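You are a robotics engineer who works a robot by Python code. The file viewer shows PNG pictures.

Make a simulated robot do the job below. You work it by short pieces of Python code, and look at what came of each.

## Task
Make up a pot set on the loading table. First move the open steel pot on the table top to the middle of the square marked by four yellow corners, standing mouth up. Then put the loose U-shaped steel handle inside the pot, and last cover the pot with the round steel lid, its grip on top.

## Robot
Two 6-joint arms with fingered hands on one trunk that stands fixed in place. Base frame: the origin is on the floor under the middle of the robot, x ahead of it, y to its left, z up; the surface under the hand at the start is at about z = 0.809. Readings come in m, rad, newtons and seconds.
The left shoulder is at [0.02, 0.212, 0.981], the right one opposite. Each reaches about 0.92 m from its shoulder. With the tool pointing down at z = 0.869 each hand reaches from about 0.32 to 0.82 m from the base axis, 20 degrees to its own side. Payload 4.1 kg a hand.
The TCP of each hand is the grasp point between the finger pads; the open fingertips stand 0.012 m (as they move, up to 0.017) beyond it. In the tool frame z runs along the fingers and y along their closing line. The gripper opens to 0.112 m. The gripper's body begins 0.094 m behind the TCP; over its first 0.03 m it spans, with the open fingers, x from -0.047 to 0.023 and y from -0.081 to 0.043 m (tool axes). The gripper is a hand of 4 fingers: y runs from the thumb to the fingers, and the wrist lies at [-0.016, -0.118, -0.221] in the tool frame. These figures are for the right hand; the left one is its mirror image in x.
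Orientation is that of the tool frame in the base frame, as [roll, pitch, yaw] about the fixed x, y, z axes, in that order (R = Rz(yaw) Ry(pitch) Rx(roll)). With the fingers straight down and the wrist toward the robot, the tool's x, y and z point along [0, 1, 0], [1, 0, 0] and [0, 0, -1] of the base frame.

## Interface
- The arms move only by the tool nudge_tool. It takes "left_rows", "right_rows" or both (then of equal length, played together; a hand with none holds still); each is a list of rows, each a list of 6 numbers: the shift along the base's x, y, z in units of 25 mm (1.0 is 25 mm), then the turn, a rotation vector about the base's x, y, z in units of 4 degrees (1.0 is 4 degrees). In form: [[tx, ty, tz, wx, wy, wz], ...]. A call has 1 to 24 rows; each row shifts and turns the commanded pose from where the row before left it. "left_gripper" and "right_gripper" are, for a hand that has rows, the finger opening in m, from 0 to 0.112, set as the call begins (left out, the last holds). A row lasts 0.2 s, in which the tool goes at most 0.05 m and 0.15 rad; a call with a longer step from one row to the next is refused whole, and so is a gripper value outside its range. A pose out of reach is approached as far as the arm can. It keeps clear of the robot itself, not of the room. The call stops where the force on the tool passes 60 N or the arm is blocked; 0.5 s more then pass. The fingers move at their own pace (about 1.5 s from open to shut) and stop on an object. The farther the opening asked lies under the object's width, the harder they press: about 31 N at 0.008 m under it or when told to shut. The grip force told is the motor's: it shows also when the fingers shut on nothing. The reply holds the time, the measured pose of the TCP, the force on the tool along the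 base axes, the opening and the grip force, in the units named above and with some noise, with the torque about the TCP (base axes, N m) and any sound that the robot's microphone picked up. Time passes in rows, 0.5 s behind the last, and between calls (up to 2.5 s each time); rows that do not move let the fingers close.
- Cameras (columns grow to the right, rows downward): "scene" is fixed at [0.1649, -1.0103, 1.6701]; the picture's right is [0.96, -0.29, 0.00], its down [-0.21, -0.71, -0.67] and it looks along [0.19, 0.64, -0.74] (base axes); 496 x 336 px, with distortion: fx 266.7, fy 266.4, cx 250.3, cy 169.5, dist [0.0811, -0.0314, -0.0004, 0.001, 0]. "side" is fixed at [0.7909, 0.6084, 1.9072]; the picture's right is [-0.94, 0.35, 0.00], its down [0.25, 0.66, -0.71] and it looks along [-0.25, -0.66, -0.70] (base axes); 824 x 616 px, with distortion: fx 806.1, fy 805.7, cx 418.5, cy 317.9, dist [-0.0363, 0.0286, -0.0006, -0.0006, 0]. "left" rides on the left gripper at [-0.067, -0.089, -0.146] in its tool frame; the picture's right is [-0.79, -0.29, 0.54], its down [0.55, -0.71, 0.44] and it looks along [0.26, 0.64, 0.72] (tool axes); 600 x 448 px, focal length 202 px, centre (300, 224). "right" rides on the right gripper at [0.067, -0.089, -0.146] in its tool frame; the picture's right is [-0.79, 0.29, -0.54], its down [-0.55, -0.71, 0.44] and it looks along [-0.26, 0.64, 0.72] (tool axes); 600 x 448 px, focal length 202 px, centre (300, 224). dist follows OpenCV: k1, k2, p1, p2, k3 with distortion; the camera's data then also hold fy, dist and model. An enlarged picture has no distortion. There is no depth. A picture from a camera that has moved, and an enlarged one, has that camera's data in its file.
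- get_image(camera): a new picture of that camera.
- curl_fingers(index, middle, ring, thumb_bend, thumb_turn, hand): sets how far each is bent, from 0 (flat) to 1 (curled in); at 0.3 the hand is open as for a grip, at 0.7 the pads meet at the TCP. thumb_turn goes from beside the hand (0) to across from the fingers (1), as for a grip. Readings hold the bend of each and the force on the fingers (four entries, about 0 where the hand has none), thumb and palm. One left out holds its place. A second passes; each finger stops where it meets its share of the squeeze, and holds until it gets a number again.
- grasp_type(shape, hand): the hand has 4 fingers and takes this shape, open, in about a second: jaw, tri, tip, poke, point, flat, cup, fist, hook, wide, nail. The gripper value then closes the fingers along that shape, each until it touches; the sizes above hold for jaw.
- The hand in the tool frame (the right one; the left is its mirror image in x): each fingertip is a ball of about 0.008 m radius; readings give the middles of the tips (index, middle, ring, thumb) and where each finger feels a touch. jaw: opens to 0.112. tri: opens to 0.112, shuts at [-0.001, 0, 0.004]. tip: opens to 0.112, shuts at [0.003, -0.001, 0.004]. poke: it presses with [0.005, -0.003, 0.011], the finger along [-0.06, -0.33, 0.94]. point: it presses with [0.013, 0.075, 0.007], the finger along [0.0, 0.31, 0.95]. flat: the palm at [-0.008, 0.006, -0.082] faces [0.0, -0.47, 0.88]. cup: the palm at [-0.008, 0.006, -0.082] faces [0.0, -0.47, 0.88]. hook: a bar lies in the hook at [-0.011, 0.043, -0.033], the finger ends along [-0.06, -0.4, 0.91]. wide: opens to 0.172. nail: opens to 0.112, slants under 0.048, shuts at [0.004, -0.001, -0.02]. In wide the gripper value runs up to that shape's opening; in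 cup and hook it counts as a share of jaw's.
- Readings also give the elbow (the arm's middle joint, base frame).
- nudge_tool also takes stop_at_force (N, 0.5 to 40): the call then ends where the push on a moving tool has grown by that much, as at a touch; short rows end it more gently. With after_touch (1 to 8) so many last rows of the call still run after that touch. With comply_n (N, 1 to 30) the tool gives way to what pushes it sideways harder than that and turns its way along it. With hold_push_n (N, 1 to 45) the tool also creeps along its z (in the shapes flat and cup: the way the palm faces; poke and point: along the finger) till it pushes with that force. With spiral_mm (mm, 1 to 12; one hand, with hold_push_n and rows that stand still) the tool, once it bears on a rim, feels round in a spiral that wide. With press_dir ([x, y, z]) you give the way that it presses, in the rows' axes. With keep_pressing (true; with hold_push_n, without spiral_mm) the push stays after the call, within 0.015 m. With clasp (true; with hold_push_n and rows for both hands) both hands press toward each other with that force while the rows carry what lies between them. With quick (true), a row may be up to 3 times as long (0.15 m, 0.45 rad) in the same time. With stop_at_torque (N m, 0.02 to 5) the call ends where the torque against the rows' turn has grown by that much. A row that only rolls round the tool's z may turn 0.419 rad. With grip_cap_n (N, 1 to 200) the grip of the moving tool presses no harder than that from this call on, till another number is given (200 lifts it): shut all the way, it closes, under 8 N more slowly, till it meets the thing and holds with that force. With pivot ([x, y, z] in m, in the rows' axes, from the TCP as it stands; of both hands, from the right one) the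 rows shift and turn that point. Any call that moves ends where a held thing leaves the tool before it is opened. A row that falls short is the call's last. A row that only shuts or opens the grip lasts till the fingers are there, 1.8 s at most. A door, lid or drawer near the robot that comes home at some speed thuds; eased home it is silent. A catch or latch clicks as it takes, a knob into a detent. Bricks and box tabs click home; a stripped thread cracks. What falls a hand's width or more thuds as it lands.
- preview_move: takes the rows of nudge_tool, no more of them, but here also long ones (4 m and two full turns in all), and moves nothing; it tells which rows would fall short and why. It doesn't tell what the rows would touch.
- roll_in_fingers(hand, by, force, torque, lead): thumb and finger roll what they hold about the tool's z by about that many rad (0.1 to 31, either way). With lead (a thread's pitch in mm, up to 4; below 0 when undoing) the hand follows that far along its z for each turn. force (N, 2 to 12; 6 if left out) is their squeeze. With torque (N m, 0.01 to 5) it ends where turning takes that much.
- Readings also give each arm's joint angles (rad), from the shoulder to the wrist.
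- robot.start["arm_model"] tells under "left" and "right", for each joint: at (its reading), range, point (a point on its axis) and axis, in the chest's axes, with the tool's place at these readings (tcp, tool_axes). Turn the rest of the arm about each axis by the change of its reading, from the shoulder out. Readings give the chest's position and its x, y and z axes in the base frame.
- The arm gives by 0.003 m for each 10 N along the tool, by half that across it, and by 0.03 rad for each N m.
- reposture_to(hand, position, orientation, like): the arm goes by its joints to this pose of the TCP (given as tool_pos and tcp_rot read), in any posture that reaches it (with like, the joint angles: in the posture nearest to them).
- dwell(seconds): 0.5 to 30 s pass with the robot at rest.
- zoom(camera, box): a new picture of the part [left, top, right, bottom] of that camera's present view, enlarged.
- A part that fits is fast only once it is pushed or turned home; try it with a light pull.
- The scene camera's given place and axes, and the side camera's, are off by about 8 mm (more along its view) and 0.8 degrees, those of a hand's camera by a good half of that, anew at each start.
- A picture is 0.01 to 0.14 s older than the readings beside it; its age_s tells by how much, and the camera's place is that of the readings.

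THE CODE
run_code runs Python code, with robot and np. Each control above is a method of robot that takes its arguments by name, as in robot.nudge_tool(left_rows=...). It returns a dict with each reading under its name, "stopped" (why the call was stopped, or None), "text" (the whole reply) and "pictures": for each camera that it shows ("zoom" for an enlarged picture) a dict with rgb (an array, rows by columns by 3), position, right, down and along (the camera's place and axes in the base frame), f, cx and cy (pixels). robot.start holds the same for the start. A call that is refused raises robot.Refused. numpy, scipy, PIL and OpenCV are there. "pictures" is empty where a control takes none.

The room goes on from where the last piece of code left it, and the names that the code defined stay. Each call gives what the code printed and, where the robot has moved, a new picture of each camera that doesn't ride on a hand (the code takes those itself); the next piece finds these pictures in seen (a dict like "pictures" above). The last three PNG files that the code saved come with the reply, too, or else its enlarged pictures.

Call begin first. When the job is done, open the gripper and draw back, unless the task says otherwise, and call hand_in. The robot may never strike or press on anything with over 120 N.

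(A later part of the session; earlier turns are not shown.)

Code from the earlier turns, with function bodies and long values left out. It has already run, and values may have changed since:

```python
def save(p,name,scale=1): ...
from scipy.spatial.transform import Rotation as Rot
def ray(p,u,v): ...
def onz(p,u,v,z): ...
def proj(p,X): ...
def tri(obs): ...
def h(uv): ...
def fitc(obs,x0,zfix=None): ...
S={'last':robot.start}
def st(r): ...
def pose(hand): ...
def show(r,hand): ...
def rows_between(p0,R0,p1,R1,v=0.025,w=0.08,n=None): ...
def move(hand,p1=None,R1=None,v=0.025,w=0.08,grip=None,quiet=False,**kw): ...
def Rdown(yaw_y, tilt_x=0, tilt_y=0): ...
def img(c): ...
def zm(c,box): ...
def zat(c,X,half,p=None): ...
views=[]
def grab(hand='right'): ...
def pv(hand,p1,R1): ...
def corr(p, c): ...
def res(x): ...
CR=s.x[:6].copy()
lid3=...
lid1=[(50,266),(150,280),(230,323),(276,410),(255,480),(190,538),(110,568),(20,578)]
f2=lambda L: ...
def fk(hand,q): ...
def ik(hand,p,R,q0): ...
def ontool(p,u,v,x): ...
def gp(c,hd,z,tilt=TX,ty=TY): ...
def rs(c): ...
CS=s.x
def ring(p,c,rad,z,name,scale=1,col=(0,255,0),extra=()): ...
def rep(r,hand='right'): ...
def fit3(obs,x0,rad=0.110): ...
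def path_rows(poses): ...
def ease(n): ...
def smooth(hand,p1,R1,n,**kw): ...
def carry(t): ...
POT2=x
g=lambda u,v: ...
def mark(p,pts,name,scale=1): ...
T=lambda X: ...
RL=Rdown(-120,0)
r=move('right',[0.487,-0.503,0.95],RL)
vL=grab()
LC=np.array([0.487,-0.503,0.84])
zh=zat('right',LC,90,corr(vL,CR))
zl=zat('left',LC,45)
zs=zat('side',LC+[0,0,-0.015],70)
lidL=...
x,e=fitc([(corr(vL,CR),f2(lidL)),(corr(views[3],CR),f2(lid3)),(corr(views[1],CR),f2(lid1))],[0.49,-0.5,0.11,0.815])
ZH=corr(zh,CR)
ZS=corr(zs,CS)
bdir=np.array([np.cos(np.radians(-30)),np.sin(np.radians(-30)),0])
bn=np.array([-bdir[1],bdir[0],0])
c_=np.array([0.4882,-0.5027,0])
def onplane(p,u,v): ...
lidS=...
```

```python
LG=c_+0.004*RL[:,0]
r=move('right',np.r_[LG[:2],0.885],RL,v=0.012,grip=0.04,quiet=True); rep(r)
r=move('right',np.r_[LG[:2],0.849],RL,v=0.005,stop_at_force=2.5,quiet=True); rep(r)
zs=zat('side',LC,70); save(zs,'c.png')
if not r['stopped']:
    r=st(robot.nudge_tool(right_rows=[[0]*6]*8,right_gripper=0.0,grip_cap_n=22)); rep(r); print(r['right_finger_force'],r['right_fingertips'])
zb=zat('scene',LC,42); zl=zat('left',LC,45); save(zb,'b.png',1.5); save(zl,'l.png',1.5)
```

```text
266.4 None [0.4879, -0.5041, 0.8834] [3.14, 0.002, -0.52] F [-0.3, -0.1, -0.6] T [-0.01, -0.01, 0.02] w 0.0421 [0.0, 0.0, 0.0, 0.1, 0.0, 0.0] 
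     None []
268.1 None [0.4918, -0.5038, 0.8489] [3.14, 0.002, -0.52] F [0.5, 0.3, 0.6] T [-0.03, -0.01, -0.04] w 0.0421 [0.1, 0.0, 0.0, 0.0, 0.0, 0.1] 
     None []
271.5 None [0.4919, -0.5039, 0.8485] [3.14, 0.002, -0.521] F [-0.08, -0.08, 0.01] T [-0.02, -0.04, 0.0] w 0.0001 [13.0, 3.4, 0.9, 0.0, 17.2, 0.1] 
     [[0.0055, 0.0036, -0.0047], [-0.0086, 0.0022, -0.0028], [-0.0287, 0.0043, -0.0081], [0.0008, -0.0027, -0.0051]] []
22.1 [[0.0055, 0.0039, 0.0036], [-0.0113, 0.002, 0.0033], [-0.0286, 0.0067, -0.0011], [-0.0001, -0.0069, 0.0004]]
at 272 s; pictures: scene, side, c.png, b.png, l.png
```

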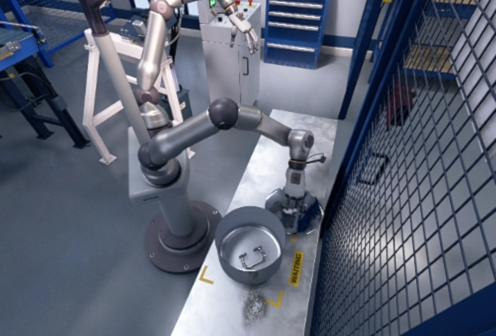

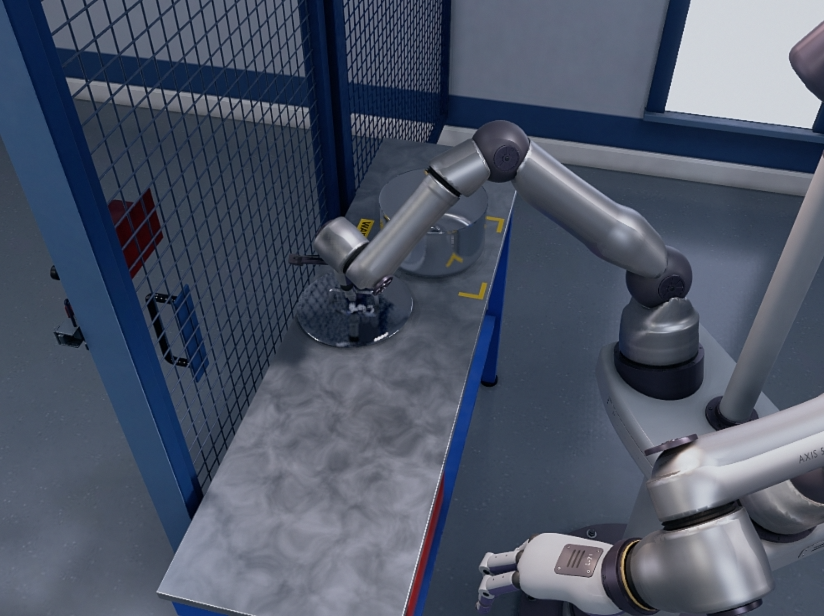

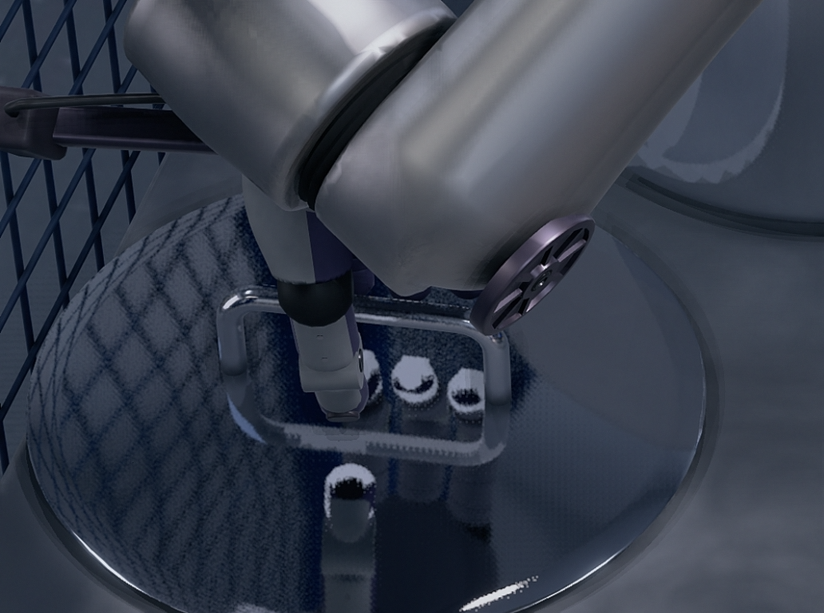

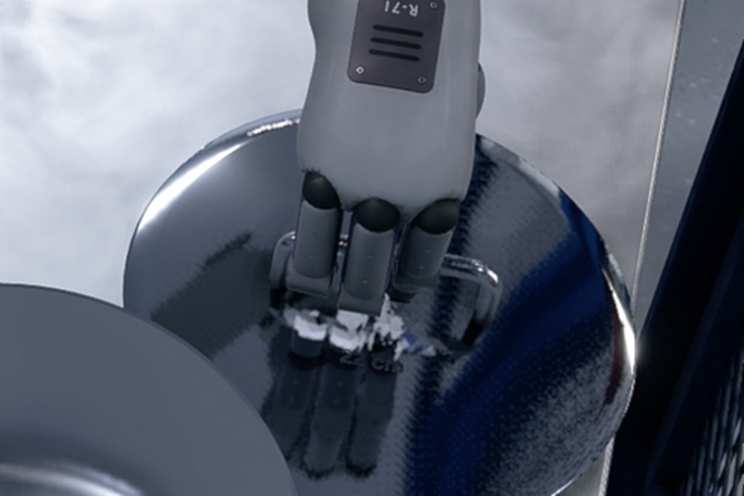

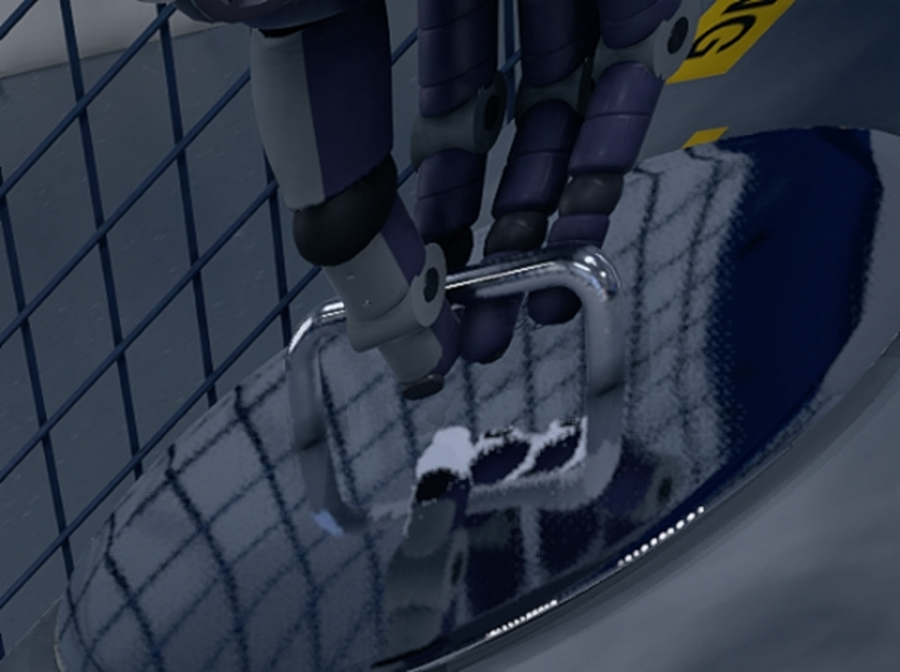

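```python
r=st(robot.nudge_tool(right_rows=[[0.02,0.015,0.1,0,0,0]]*8+[[0]*6]*4)); rep(r); print(r['right_finger_force'],r['right_fingertips'])
r=st(robot.dwell(seconds=2)); rep(r)
p1,R1=pose('right'); v=img('right'); Lc=np.array([0.492,-0.500,0.835])
ring(corr(v,CR),Lc,0.1133,0.8355,'r.png',2); zs=zat('side',LC,75); ring(corr(zs,CS),Lc,0.1133,0.8355,'b.png'); zl=zat('left',LC,75); save(zl,'l.png',1.5)
```

```text
274.0 None [0.4951, -0.5005, 0.8681] [3.139, 0.0, -0.53] F [0.02, -0.03, -2.66] T [0.03, 0.0, 0.04] w 0.0 [13.1, 3.4, 0.7, 0.0, 16.9, 0.1] 
     [[0.0062, 0.0019, -0.0048], [-0.0088, 0.0014, -0.0035], [-0.0295, 0.0048, -0.0088], [0.001, -0.0047, -0.0048]] []
22.1 [[0.0055, 0.0039, 0.0036], [-0.0113, 0.002, 0.0033], [-0.0286, 0.0067, -0.0011], [-0.0001, -0.0069, 0.0004]]
276.0 None [0.4951, -0.5005, 0.868] [3.139, 0.0, -0.53] F [-0.01, 0.04, -2.43] T [-0.01, 0.01, -0.01] w 0.0 [13.8, 3.3, 1.0, 0.1, 17.5, 0.0] 
     [[0.0061, 0.002, -0.0052], [-0.009, 0.0002, -0.0038], [-0.029, 0.0052, -0.0099], [0.0013, -0.0047, -0.0042]] []
at 276 s; pictures: scene, side, r.png, b.png, l.png
```

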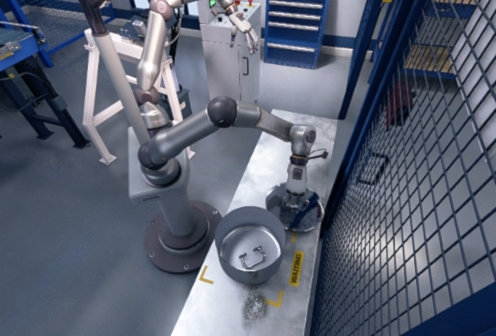

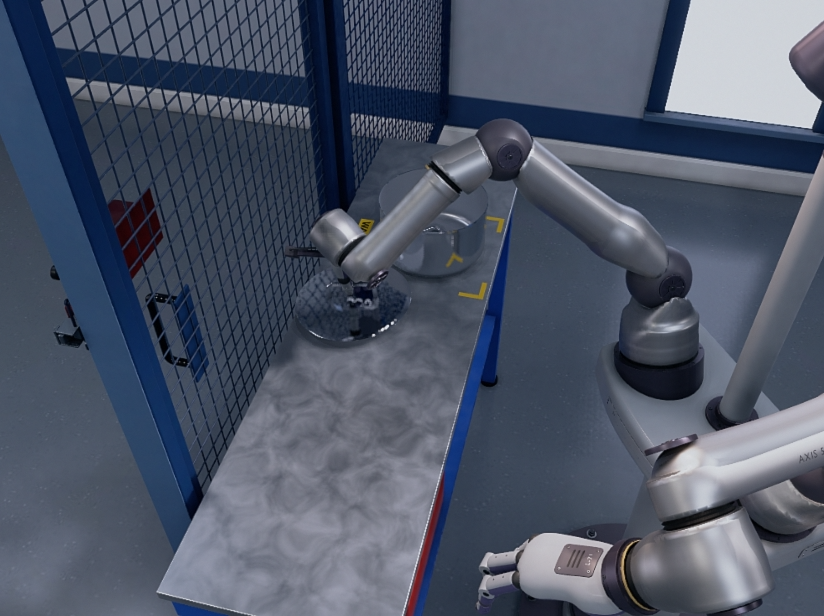

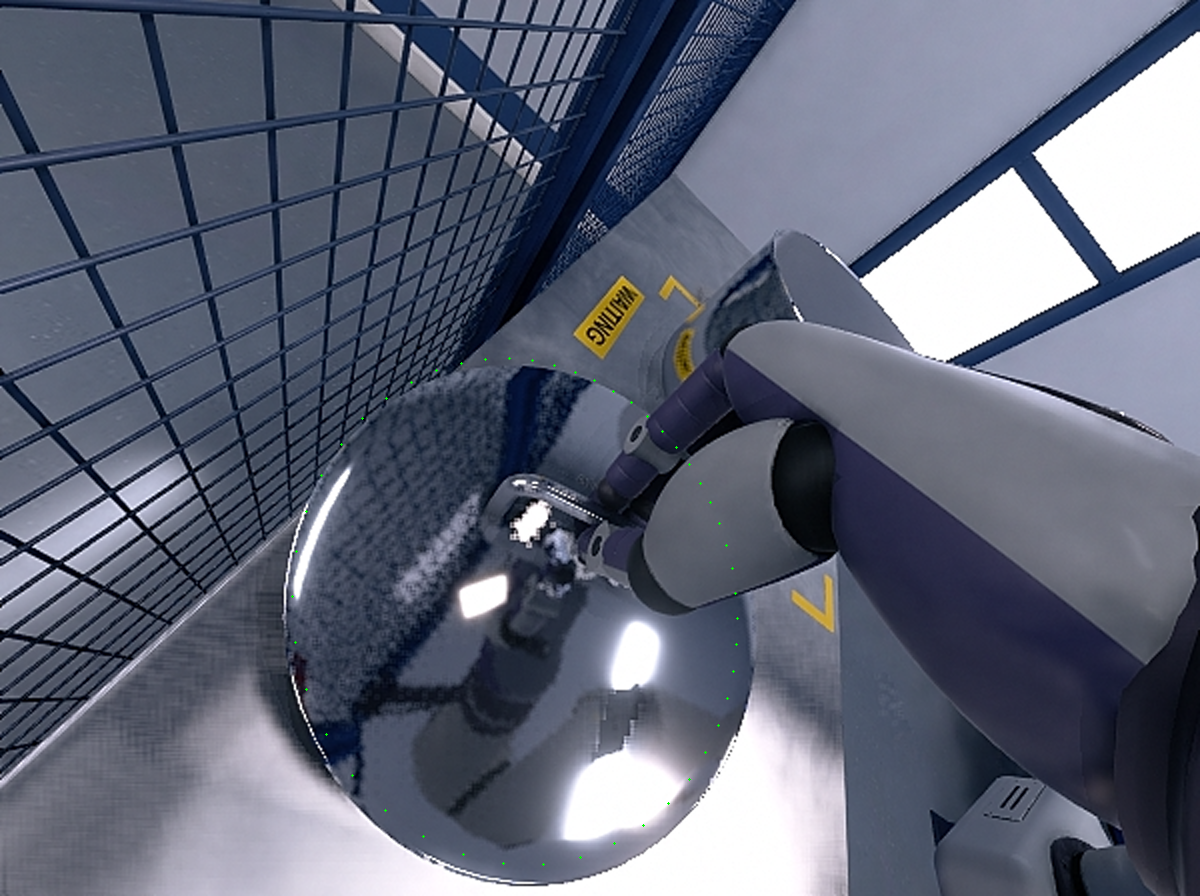

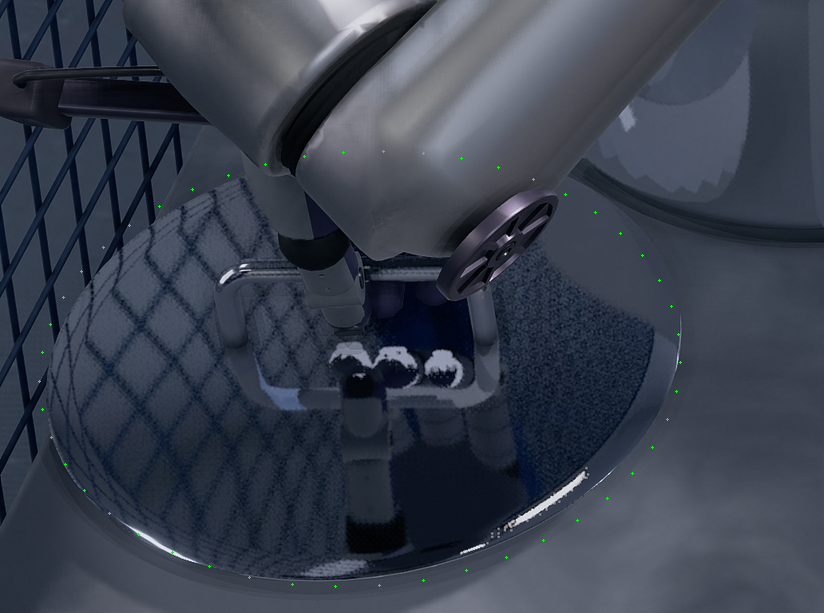

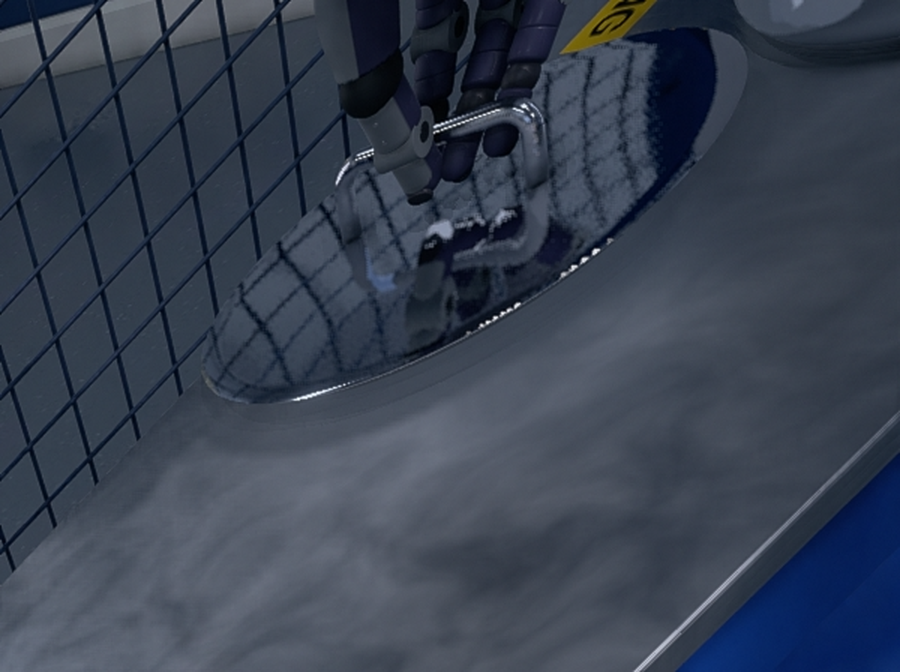

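```python
r=smooth('right',[0.497,-0.497,1.02],R1,16); rep(r)
r=st(robot.dwell(seconds=1)); rep(r)
p1,R1=pose('right'); Lc=p1+[-0.003,0,-0.033]
vH=grab(); save(vH,'r.png',2); zs=zat('side',Lc,85); save(zs,'b.png'); zl=zat('left',Lc,75); save(zl,'l.png',1.5); zb=zat('scene',Lc,60)
```

```text
279.4 None [0.4986, -0.4969, 1.0209] [3.139, 0.0, -0.53] F [0.8, 0.2, -3.2] T [-0.02, -0.04, 0.01] w 0.0 [13.8, 3.2, 0.9, 0.1, 17.4, 0.0] 
     [[0.0061, 0.0011, -0.0042], [-0.0094, 0.0009, -0.0027], [-0.0289, 0.005, -0.0098], [0.0006, -0.0038, -0.0049]] []
280.4 None [0.4986, -0.4969, 1.0205] [3.139, 0.0, -0.53] F [0.0, -0.5, -2.58] T [0.0, -0.02, 0.01] w 0.0 [13.7, 3.3, 0.8, 0.0, 17.6, 0.0] 
     [[0.0053, 0.003, -0.0037], [-0.0092, 0.0009, -0.0031], [-0.0294, 0.005, -0.0098], [0.0005, -0.0047, -0.0047]] []
at 281 s; pictures: scene, side, r.png, b.png, l.png
```

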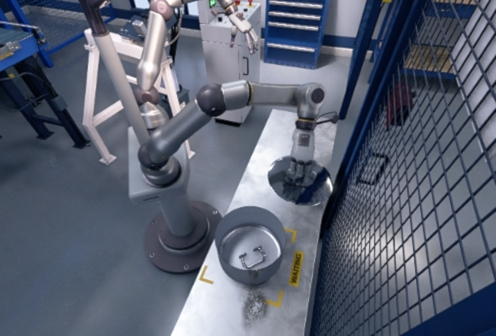

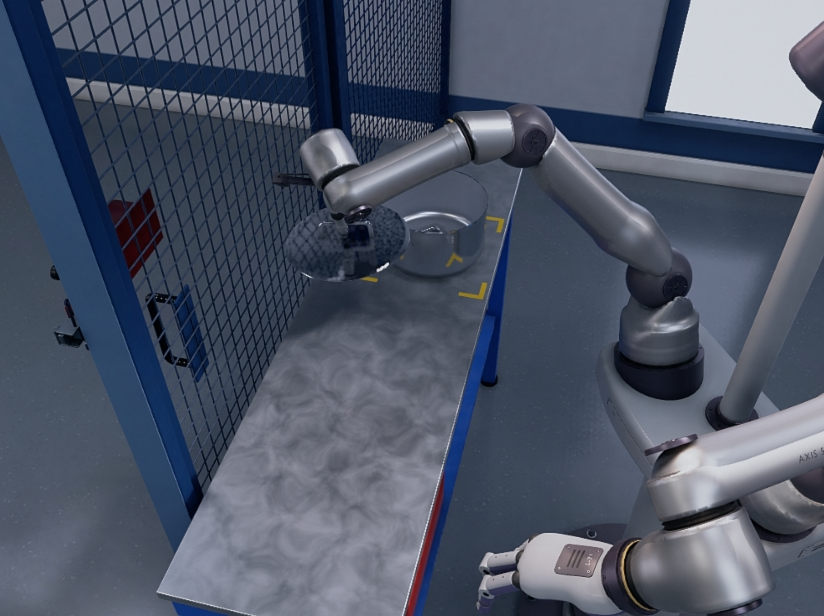

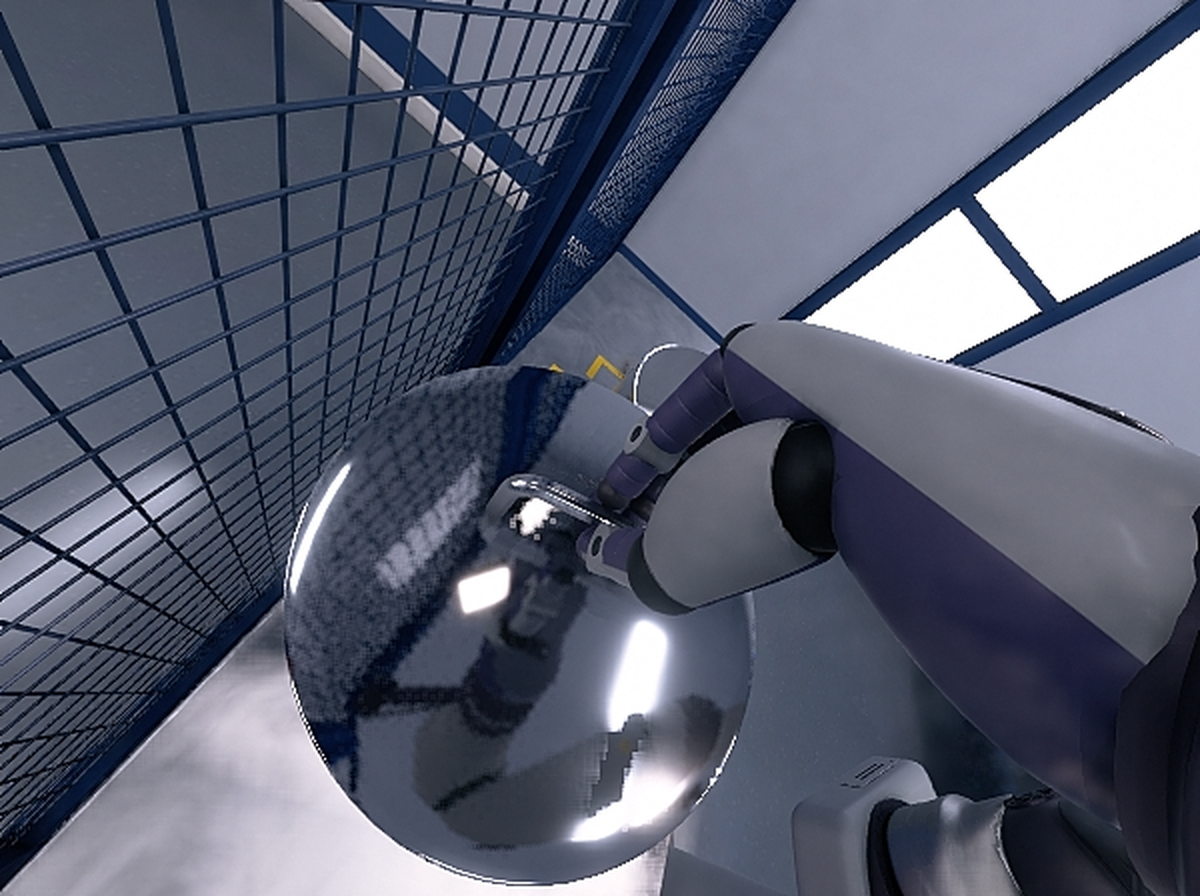

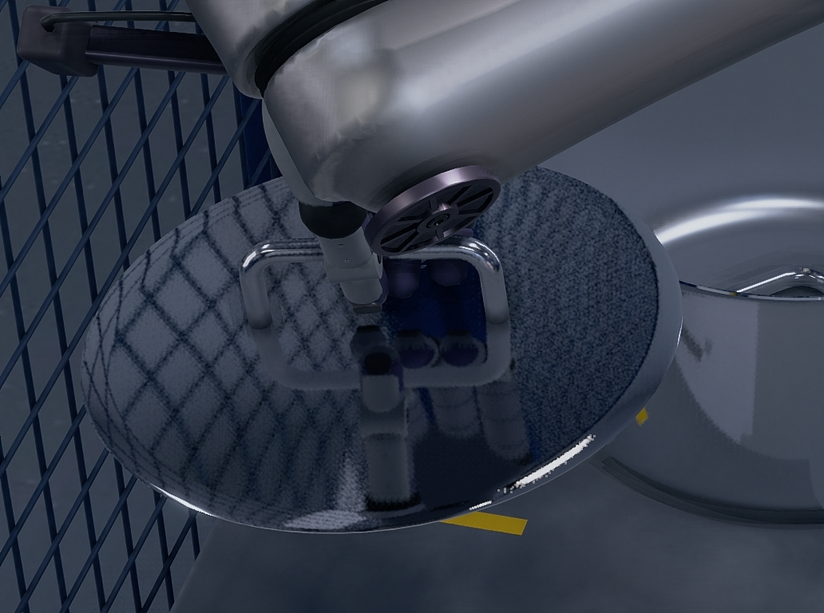

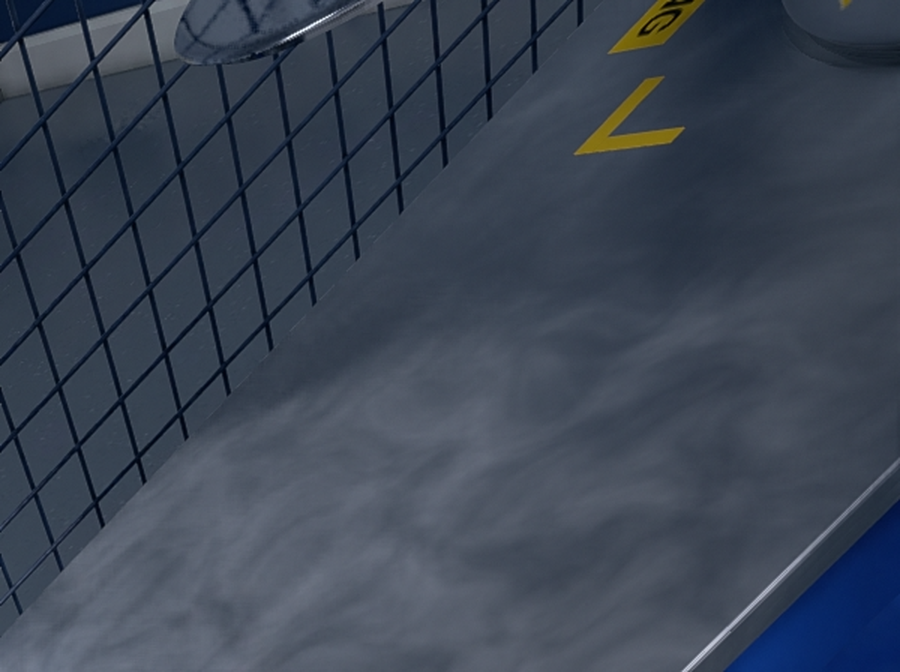

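```python
lidH=[(500,365),(420,385),(345,445),(300,525),(284,610),(292,690),(330,775),(395,845),(470,878),(550,885),(630,858),(700,798),(742,720),(755,640),(585,379),(635,403)]
lidS2=[(280,177),(200,211),(130,264),(88,330),(82,375),(105,446),(160,492),(240,524),(330,533),(430,522),(530,488),(610,431),(668,362),(682,310),(660,240),(610,196),(545,167)]
x,e=fit3([(corr(vH,CR),f2(lidH)),(corr(zs,CS),lidS2)],[*Lc,0,0],rad=0.1133); print(x,np.degrees(x[3:]),e)
x1,e=fit3([(corr(vH,CR),f2(lidH))],[*Lc,0,0],rad=0.1133); print(x1,np.degrees(x1[3:]),e)
p1,R1=pose('right'); nL=np.array([x[3],x[4],1]); nL/=np.linalg.norm(nL)
lT=R1.T@(x[:3]-p1); lN=R1.T@nL; print(lT,lN)
ql=S['last']['left_joint angles']
for P_,hd,tx in [([0.48,-0.02,0.89],-85,-35),([0.50,0.0,0.89],-80,-40),([0.45,-0.08,0.89],-80,-35)]:
    qq,e=ik('left',np.array(P_),Rdown(hd,tx),ql); print(qq.round(2),e,np.array(P_)+Rdown(hd,tx)@[-0.067,-0.089,-0.146],pv('left',P_,Rdown(hd,tx)))
```

```text
[ 0.4959 -0.494   0.9909  0.0839 -0.0433] [ 4.8056 -2.4829] 0.0006531145757991959
[ 0.4961 -0.4929  0.9899  0.0851 -0.0261] [ 4.8735 -1.4978] 0.00026866137360955265
[-0.0039 -0.0013  0.0296] [ 0.0939 -0.0024 -0.9956]
[-0.08  0.77  0.    1.64  1.2   0.98 -2.27] 9.7432554152319e-15 [0.3996 0.1302 0.9585] every row is in reach
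left fingertips at the last pose, as now bent (base frame): [[0.472, -0.075, 0.922], [0.495, -0.074, 0.923], [0.518, -0.07, 0.926], [0.475, 0.031, 0.851]]
[ 0.    0.79  0.    1.64  1.3   1.03 -2.36] 2.8665644960015412e-08 [0.4059 0.1479 0.9446] every row is in reach
left fingertips at the last pose, as now bent (base frame): [[0.496, -0.052, 0.927], [0.519, -0.049, 0.927], [0.541, -0.043, 0.93], [0.491, 0.047, 0.846]]
[-0.19  0.75  0.    1.81  1.46  0.82 -2.45] 4.945362480978403e-09 [0.3568 0.0626 0.9585] every row is in reach
left fingertips at the last pose, as now bent (base frame): [[0.447, -0.135, 0.922], [0.47, -0.132, 0.923], [0.492, -0.126, 0.926], [0.441, -0.03, 0.851]]
at 281 s; pictures: scene, side
```

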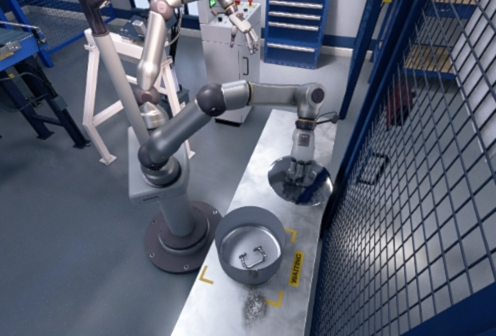

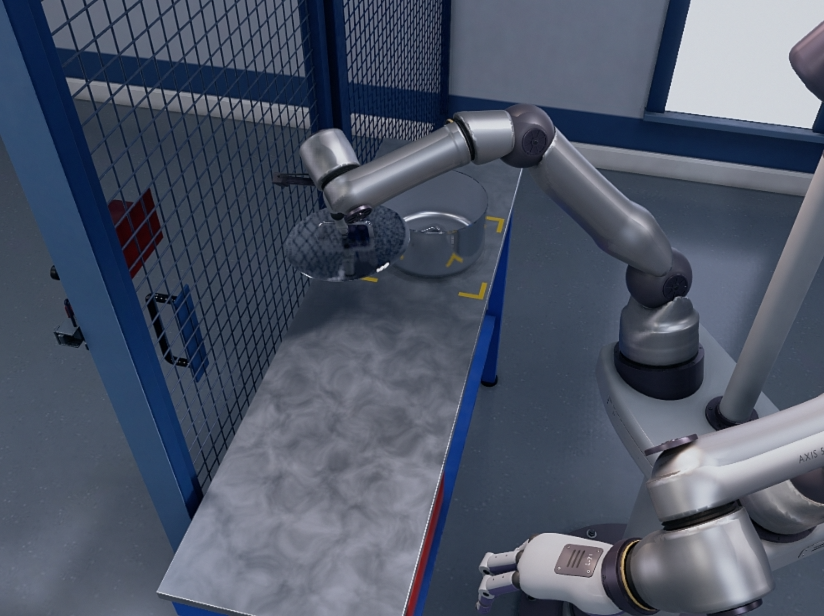

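```python
PL=[0.46,-0.12,0.89]; RLf=Rdown(-80,-42)
t=pv('left',PL,RLf); print(t)
if t.startswith('every'):
    move('left',[0.47,0.0,1.0],Rdown(-70,-25),grip=0.03,quiet=True); move('left',PL,RLf,v=0.015,w=0.06)
p1,R1=pose('right')
Rlev=Rot.from_rotvec(np.cross(R1@lN,[0,0,1])).as_matrix()@R1
def lidpose(c,R): return np.array(c)-R@lT
pt=lidpose([POT2[0],POT2[1],0.992],Rlev); print(pv('right',pt,Rlev)); print(pv('right',pt-[0,0,0.06],Rlev))
r=smooth('right',pt,Rlev,22); rep(r)
r=move('right',lidpose([POT2[0],POT2[1],0.97],Rlev),Rlev,v=0.005,quiet=True); rep(r)
PC=np.array([POT2[0],POT2[1],0.945])
zl=zat('left',PC,62); save(zl,'l.png',2); zs=zat('side',PC,85); save(zs,'b.png'); vH=grab(); save(vH,'r.png',2)
```

```text
every row is in reach
left fingertips at the last pose, as now bent (base frame): [[0.456, -0.171, 0.928], [0.479, -0.168, 0.929], [0.501, -0.161, 0.932], [0.451, -0.075, 0.845]]
t 286.5 stopped None
   tool_pos [0.4616, -0.1217, 0.8901];   tcp_rot [2.402, 0.0, 0.18];   wrist_force [-0.3, 0.1, 0.3];   torque [0.02, -0.05, 0.07];   grip_width 0.0301;   finger_force 0.0;   bend [0.6, 0.59, 0.59, 0.59, 1.0];   finger forces [0.1, 0.0, 0.0, 0.0, 0.1, 0.0];
every row is in reach
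right fingertips at the last pose, as now bent (base frame): [[0.277, -0.632, 1.019], [0.263, -0.622, 1.017], [0.245, -0.617, 1.02], [0.277, -0.62, 1.019]]
every row is in reach
right fingertips at the last pose, as now bent (base frame): [[0.277, -0.632, 0.959], [0.263, -0.622, 0.957], [0.245, -0.617, 0.96], [0.277, -0.62, 0.959]]
291.2 None [0.2736, -0.6254, 1.0222] [-3.141, -0.094, -0.523] F [-0.5, -0.1, -2.4] T [-0.03, -0.03, -0.02] w 0.0 [15.8, 4.3, 0.6, 0.0, 19.9, 0.0] 
     [[0.0066, 0.0017, -0.0047], [-0.0081, -0.0007, -0.0035], [-0.0289, 0.0053, -0.0108], [0.0004, -0.0058, -0.0043]] []
292.4 None [0.2708, -0.6241, 1.0002] [-3.139, -0.097, -0.531] F [-0.2, -0.5, -2.1] T [0.01, 0.01, 0.04] w 0.0 [16.0, 4.3, 0.4, 0.1, 20.2, 0.1] 
     [[0.0062, 0.0006, -0.0053], [-0.0069, -0.0005, -0.0029], [-0.0288, 0.0048, -0.0115], [0.0008, -0.0049, -0.003]] []
at 293 s; pictures: scene, side, l.png, b.png, r.png
```

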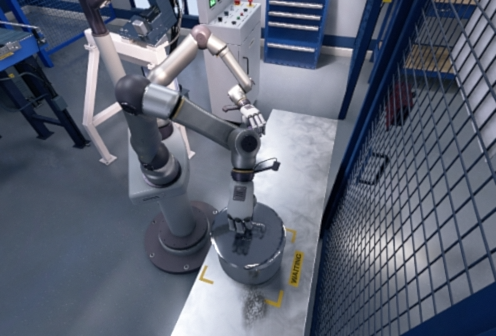

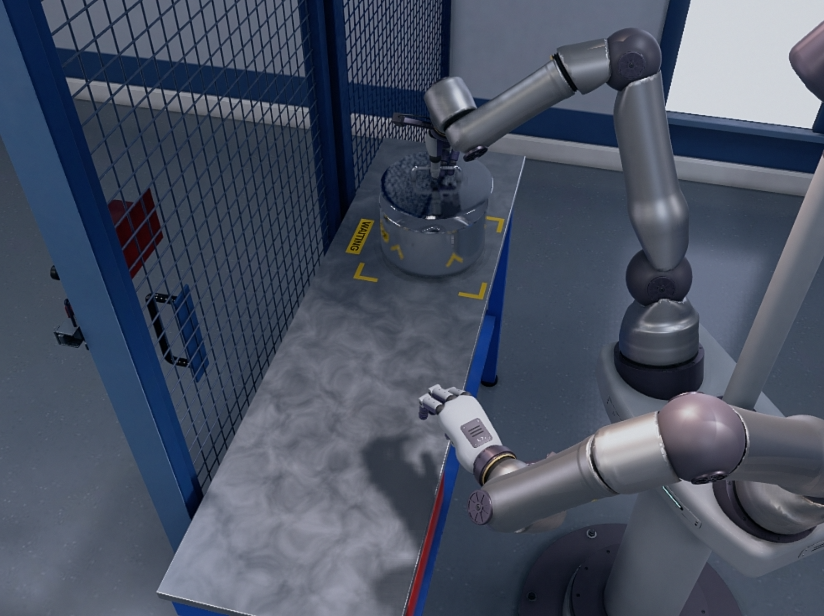

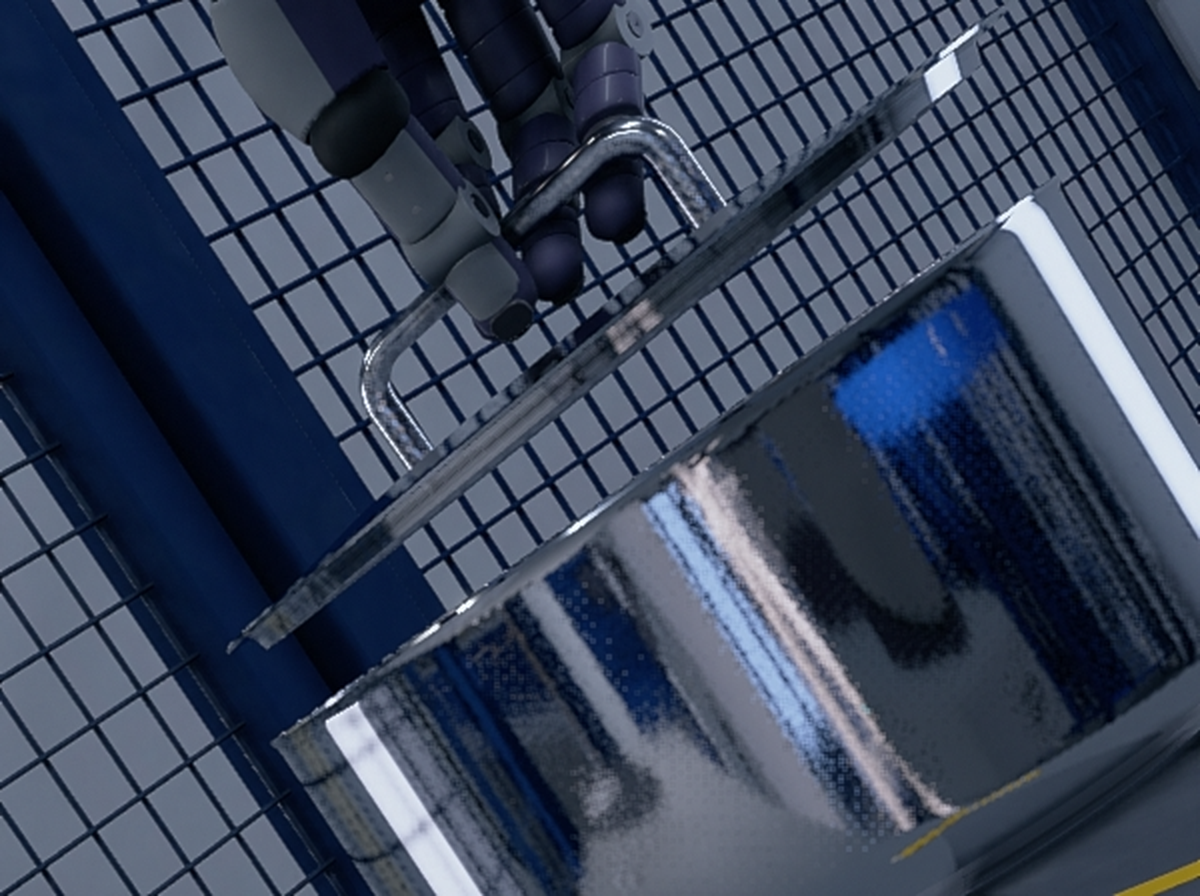

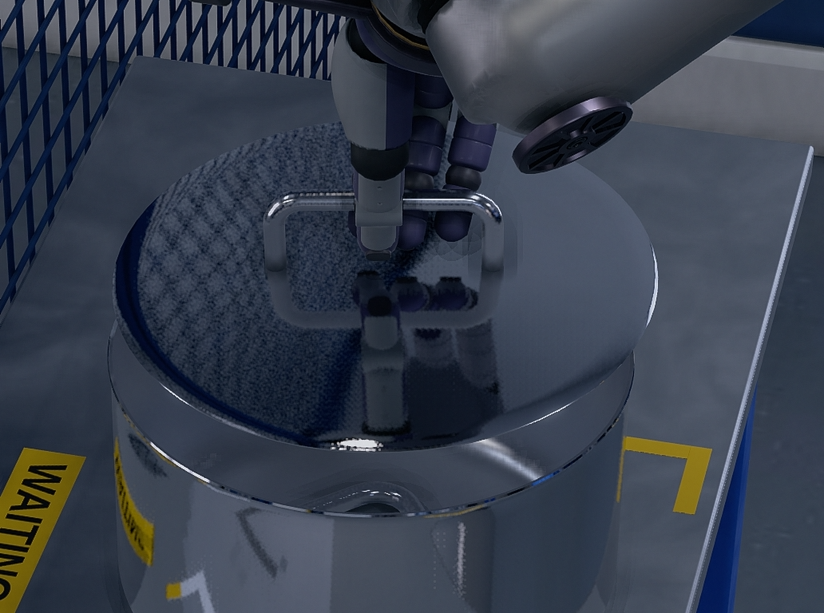

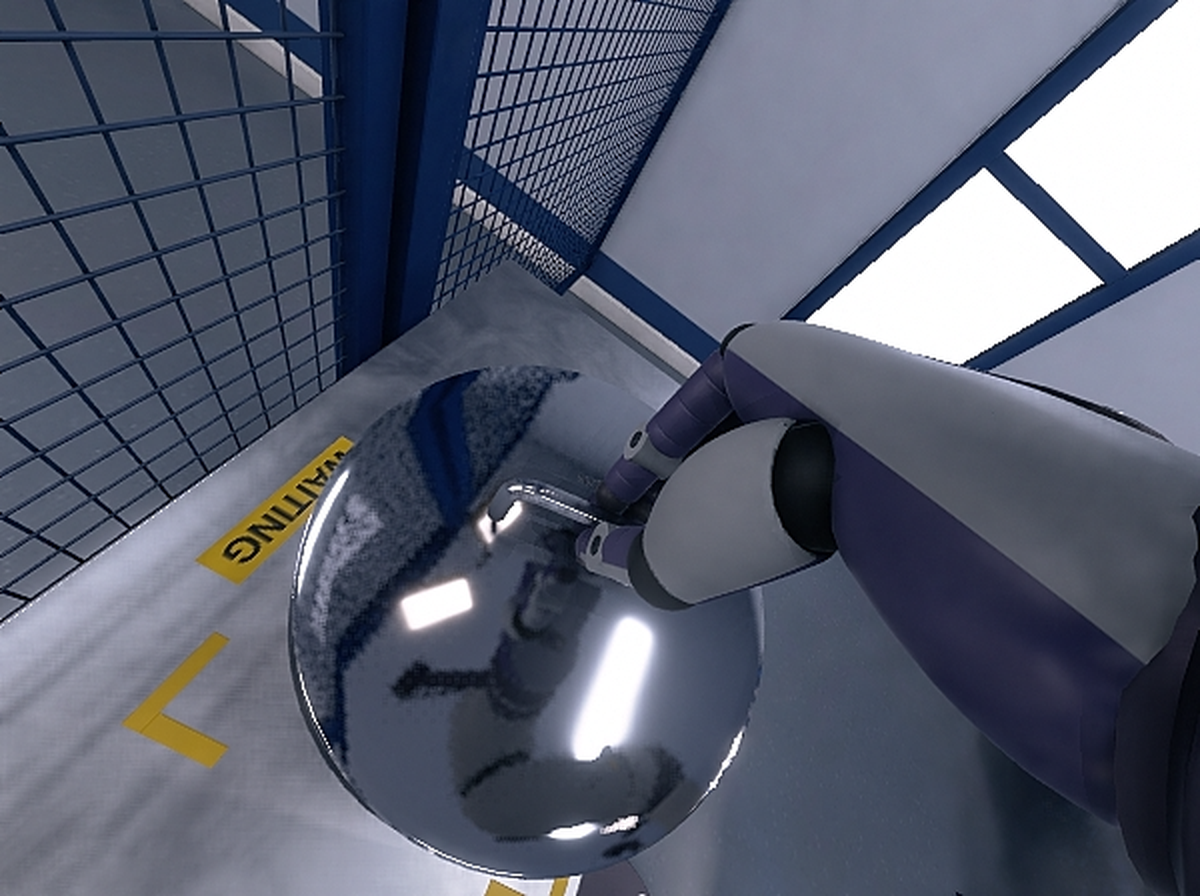

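```python
lidH=[(500,366),(430,386),(355,447),(310,520),(289,620),(298,700),(335,775),(395,836),(470,871),(550,879),(630,855),(700,800),(745,730),(765,640),(585,375),(640,401)]
lidS2=[(330,123),(240,146),(165,191),(122,245),(114,285),(135,345),(200,411),(290,443),(370,451),(460,444),(550,414),(625,360),(657,280),(640,220),(590,168)]
rimS=[(108,350),(122,408),(170,461),(250,499),(370,516),(470,507),(560,470),(620,410),(634,365)]
ZS=corr(zs,CS); p1,R1=pose('right')
x,e=fit3([(corr(vH,CR),f2(lidH)),(ZS,lidS2)],[*PC,0,0],rad=0.1133); print(x,np.degrees(x[3:]),e)
x1,e=fit3([(corr(vH,CR),f2(lidH))],[*PC,0,0],rad=0.1133); print(x1,np.degrees(x1[3:]),e)
x2,e=fit3([(ZS,lidS2)],x1,rad=0.1133); print(x2,np.degrees(x2[3:]),e)
print('pot side',fitc([(ZS,rimS)],POT2,POT2[3]))
def vplane(p,u,v,c):
    o,d=ray(p,u,v); m=np.r_[(c-o)[:2],0]; m/=np.linalg.norm(m); X=o+d*((c-o)@m)/(d@m); s_=np.array([-m[1],m[0],0]); return np.array([(X-c)@s_,X[2]])
E={}
for n,uv in [('lidL',(228,652)),('lidR',(1005,10)),('potL',(273,741)),('potR',(1058,178)),('skL',(264,650)),('skR',(985,60))]:
    E[n]=vplane(zl,*f2([uv])[0],PC); print(n,E[n])
print((E['lidL']+E['lidR'])/2-(E['potL']+E['potR'])/2, np.degrees((E['lidL']-E['lidR'])[1]/0.2266),np.degrees((E['potL']-E['potR'])[1]/0.222), zl['position'])
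```

```text
[ 0.2683 -0.6226  0.9726  0.0433  0.0177] [2.4801 1.0115] 0.001081314741742756
[ 0.2701 -0.6219  0.9696  0.0803  0.0319] [4.6019 1.828 ] 0.0005512155433245741
[ 0.2642 -0.631   0.9672  0.0546  0.0289] [3.1302 1.6543] 0.000566307583410841
pot side (array([ 0.2742, -0.6227,  0.1105,  0.9358]), np.float64(0.00046902268824291566))
lidL [0.1104 0.9653]
lidR [-0.1179  0.9738]
potL [0.114 0.935]
potR [-0.1103  0.9331]
skL [0.1016 0.9591]
skR [-0.11    0.9672]
[-0.0055  0.0355] -2.156467539999192 0.49319475666931767 [0.3651 0.0263 0.9411]
at 293 s; pictures: none, as the robot has not moved
```

```python
nL=np.array([0.047,0.021,1]); nL/=np.linalg.norm(nL)
lT=R1.T@(np.array([0.2682,-0.6226,0.9705])-p1); lN=R1.T@nL
Rlev=Rot.from_rotvec(np.cross(nL,[0,0,1])).as_matrix()@R1
PCc=np.array([0.2737,-0.623])
r=move('right',lidpose([*PCc,0.951],Rlev),Rlev,v=0.003,w=0.01,stop_at_force=2,quiet=True); rep(r)
r=st(robot.dwell(seconds=0.5)); rep(r); p1,R1=pose('right'); print(p1+R1@lT,R1@lN)
zl=zat('left',PC-[0,0,0.005],58); save(zl,'l.png',2); zs=zat('side',PC-[0,0,0.01],72); save(zs,'b.png',1.5); zb=zat('scene',PC,48); save(zb,'c.png',2)
```

```text
294.7 None [0.2763, -0.6266, 0.979] [-3.095, -0.122, -0.54] F [-0.4, 0.8, -2.2] T [0.01, 0.02, 0.03] w 0.0 [16.2, 4.3, 0.4, 0.0, 20.6, 0.0] 
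     [[0.006, 0.0009, -0.0052], [-0.0079, -0.0001, -0.0032], [-0.0282, 0.0064, -0.0123], [0.0007, -0.005, -0.0049]] []
295.2 None [0.2764, -0.6265, 0.9791] [-3.095, -0.122, -0.538] F [0.07, 0.18, -2.46] T [0.0, -0.01, 0.04] w 0.0 [16.2, 4.3, 0.4, 0.0, 20.5, 0.0] 
     [[0.0066, 0.0015, -0.0049], [-0.0079, 0.0004, -0.0026], [-0.0294, 0.0059, -0.0119], [0.0012, -0.0053, -0.0048]] []
[ 0.2752 -0.6243  0.9491] [ 0.0031 -0.0039  1.    ]
at 295 s; pictures: scene, side, l.png, b.png, c.png
```

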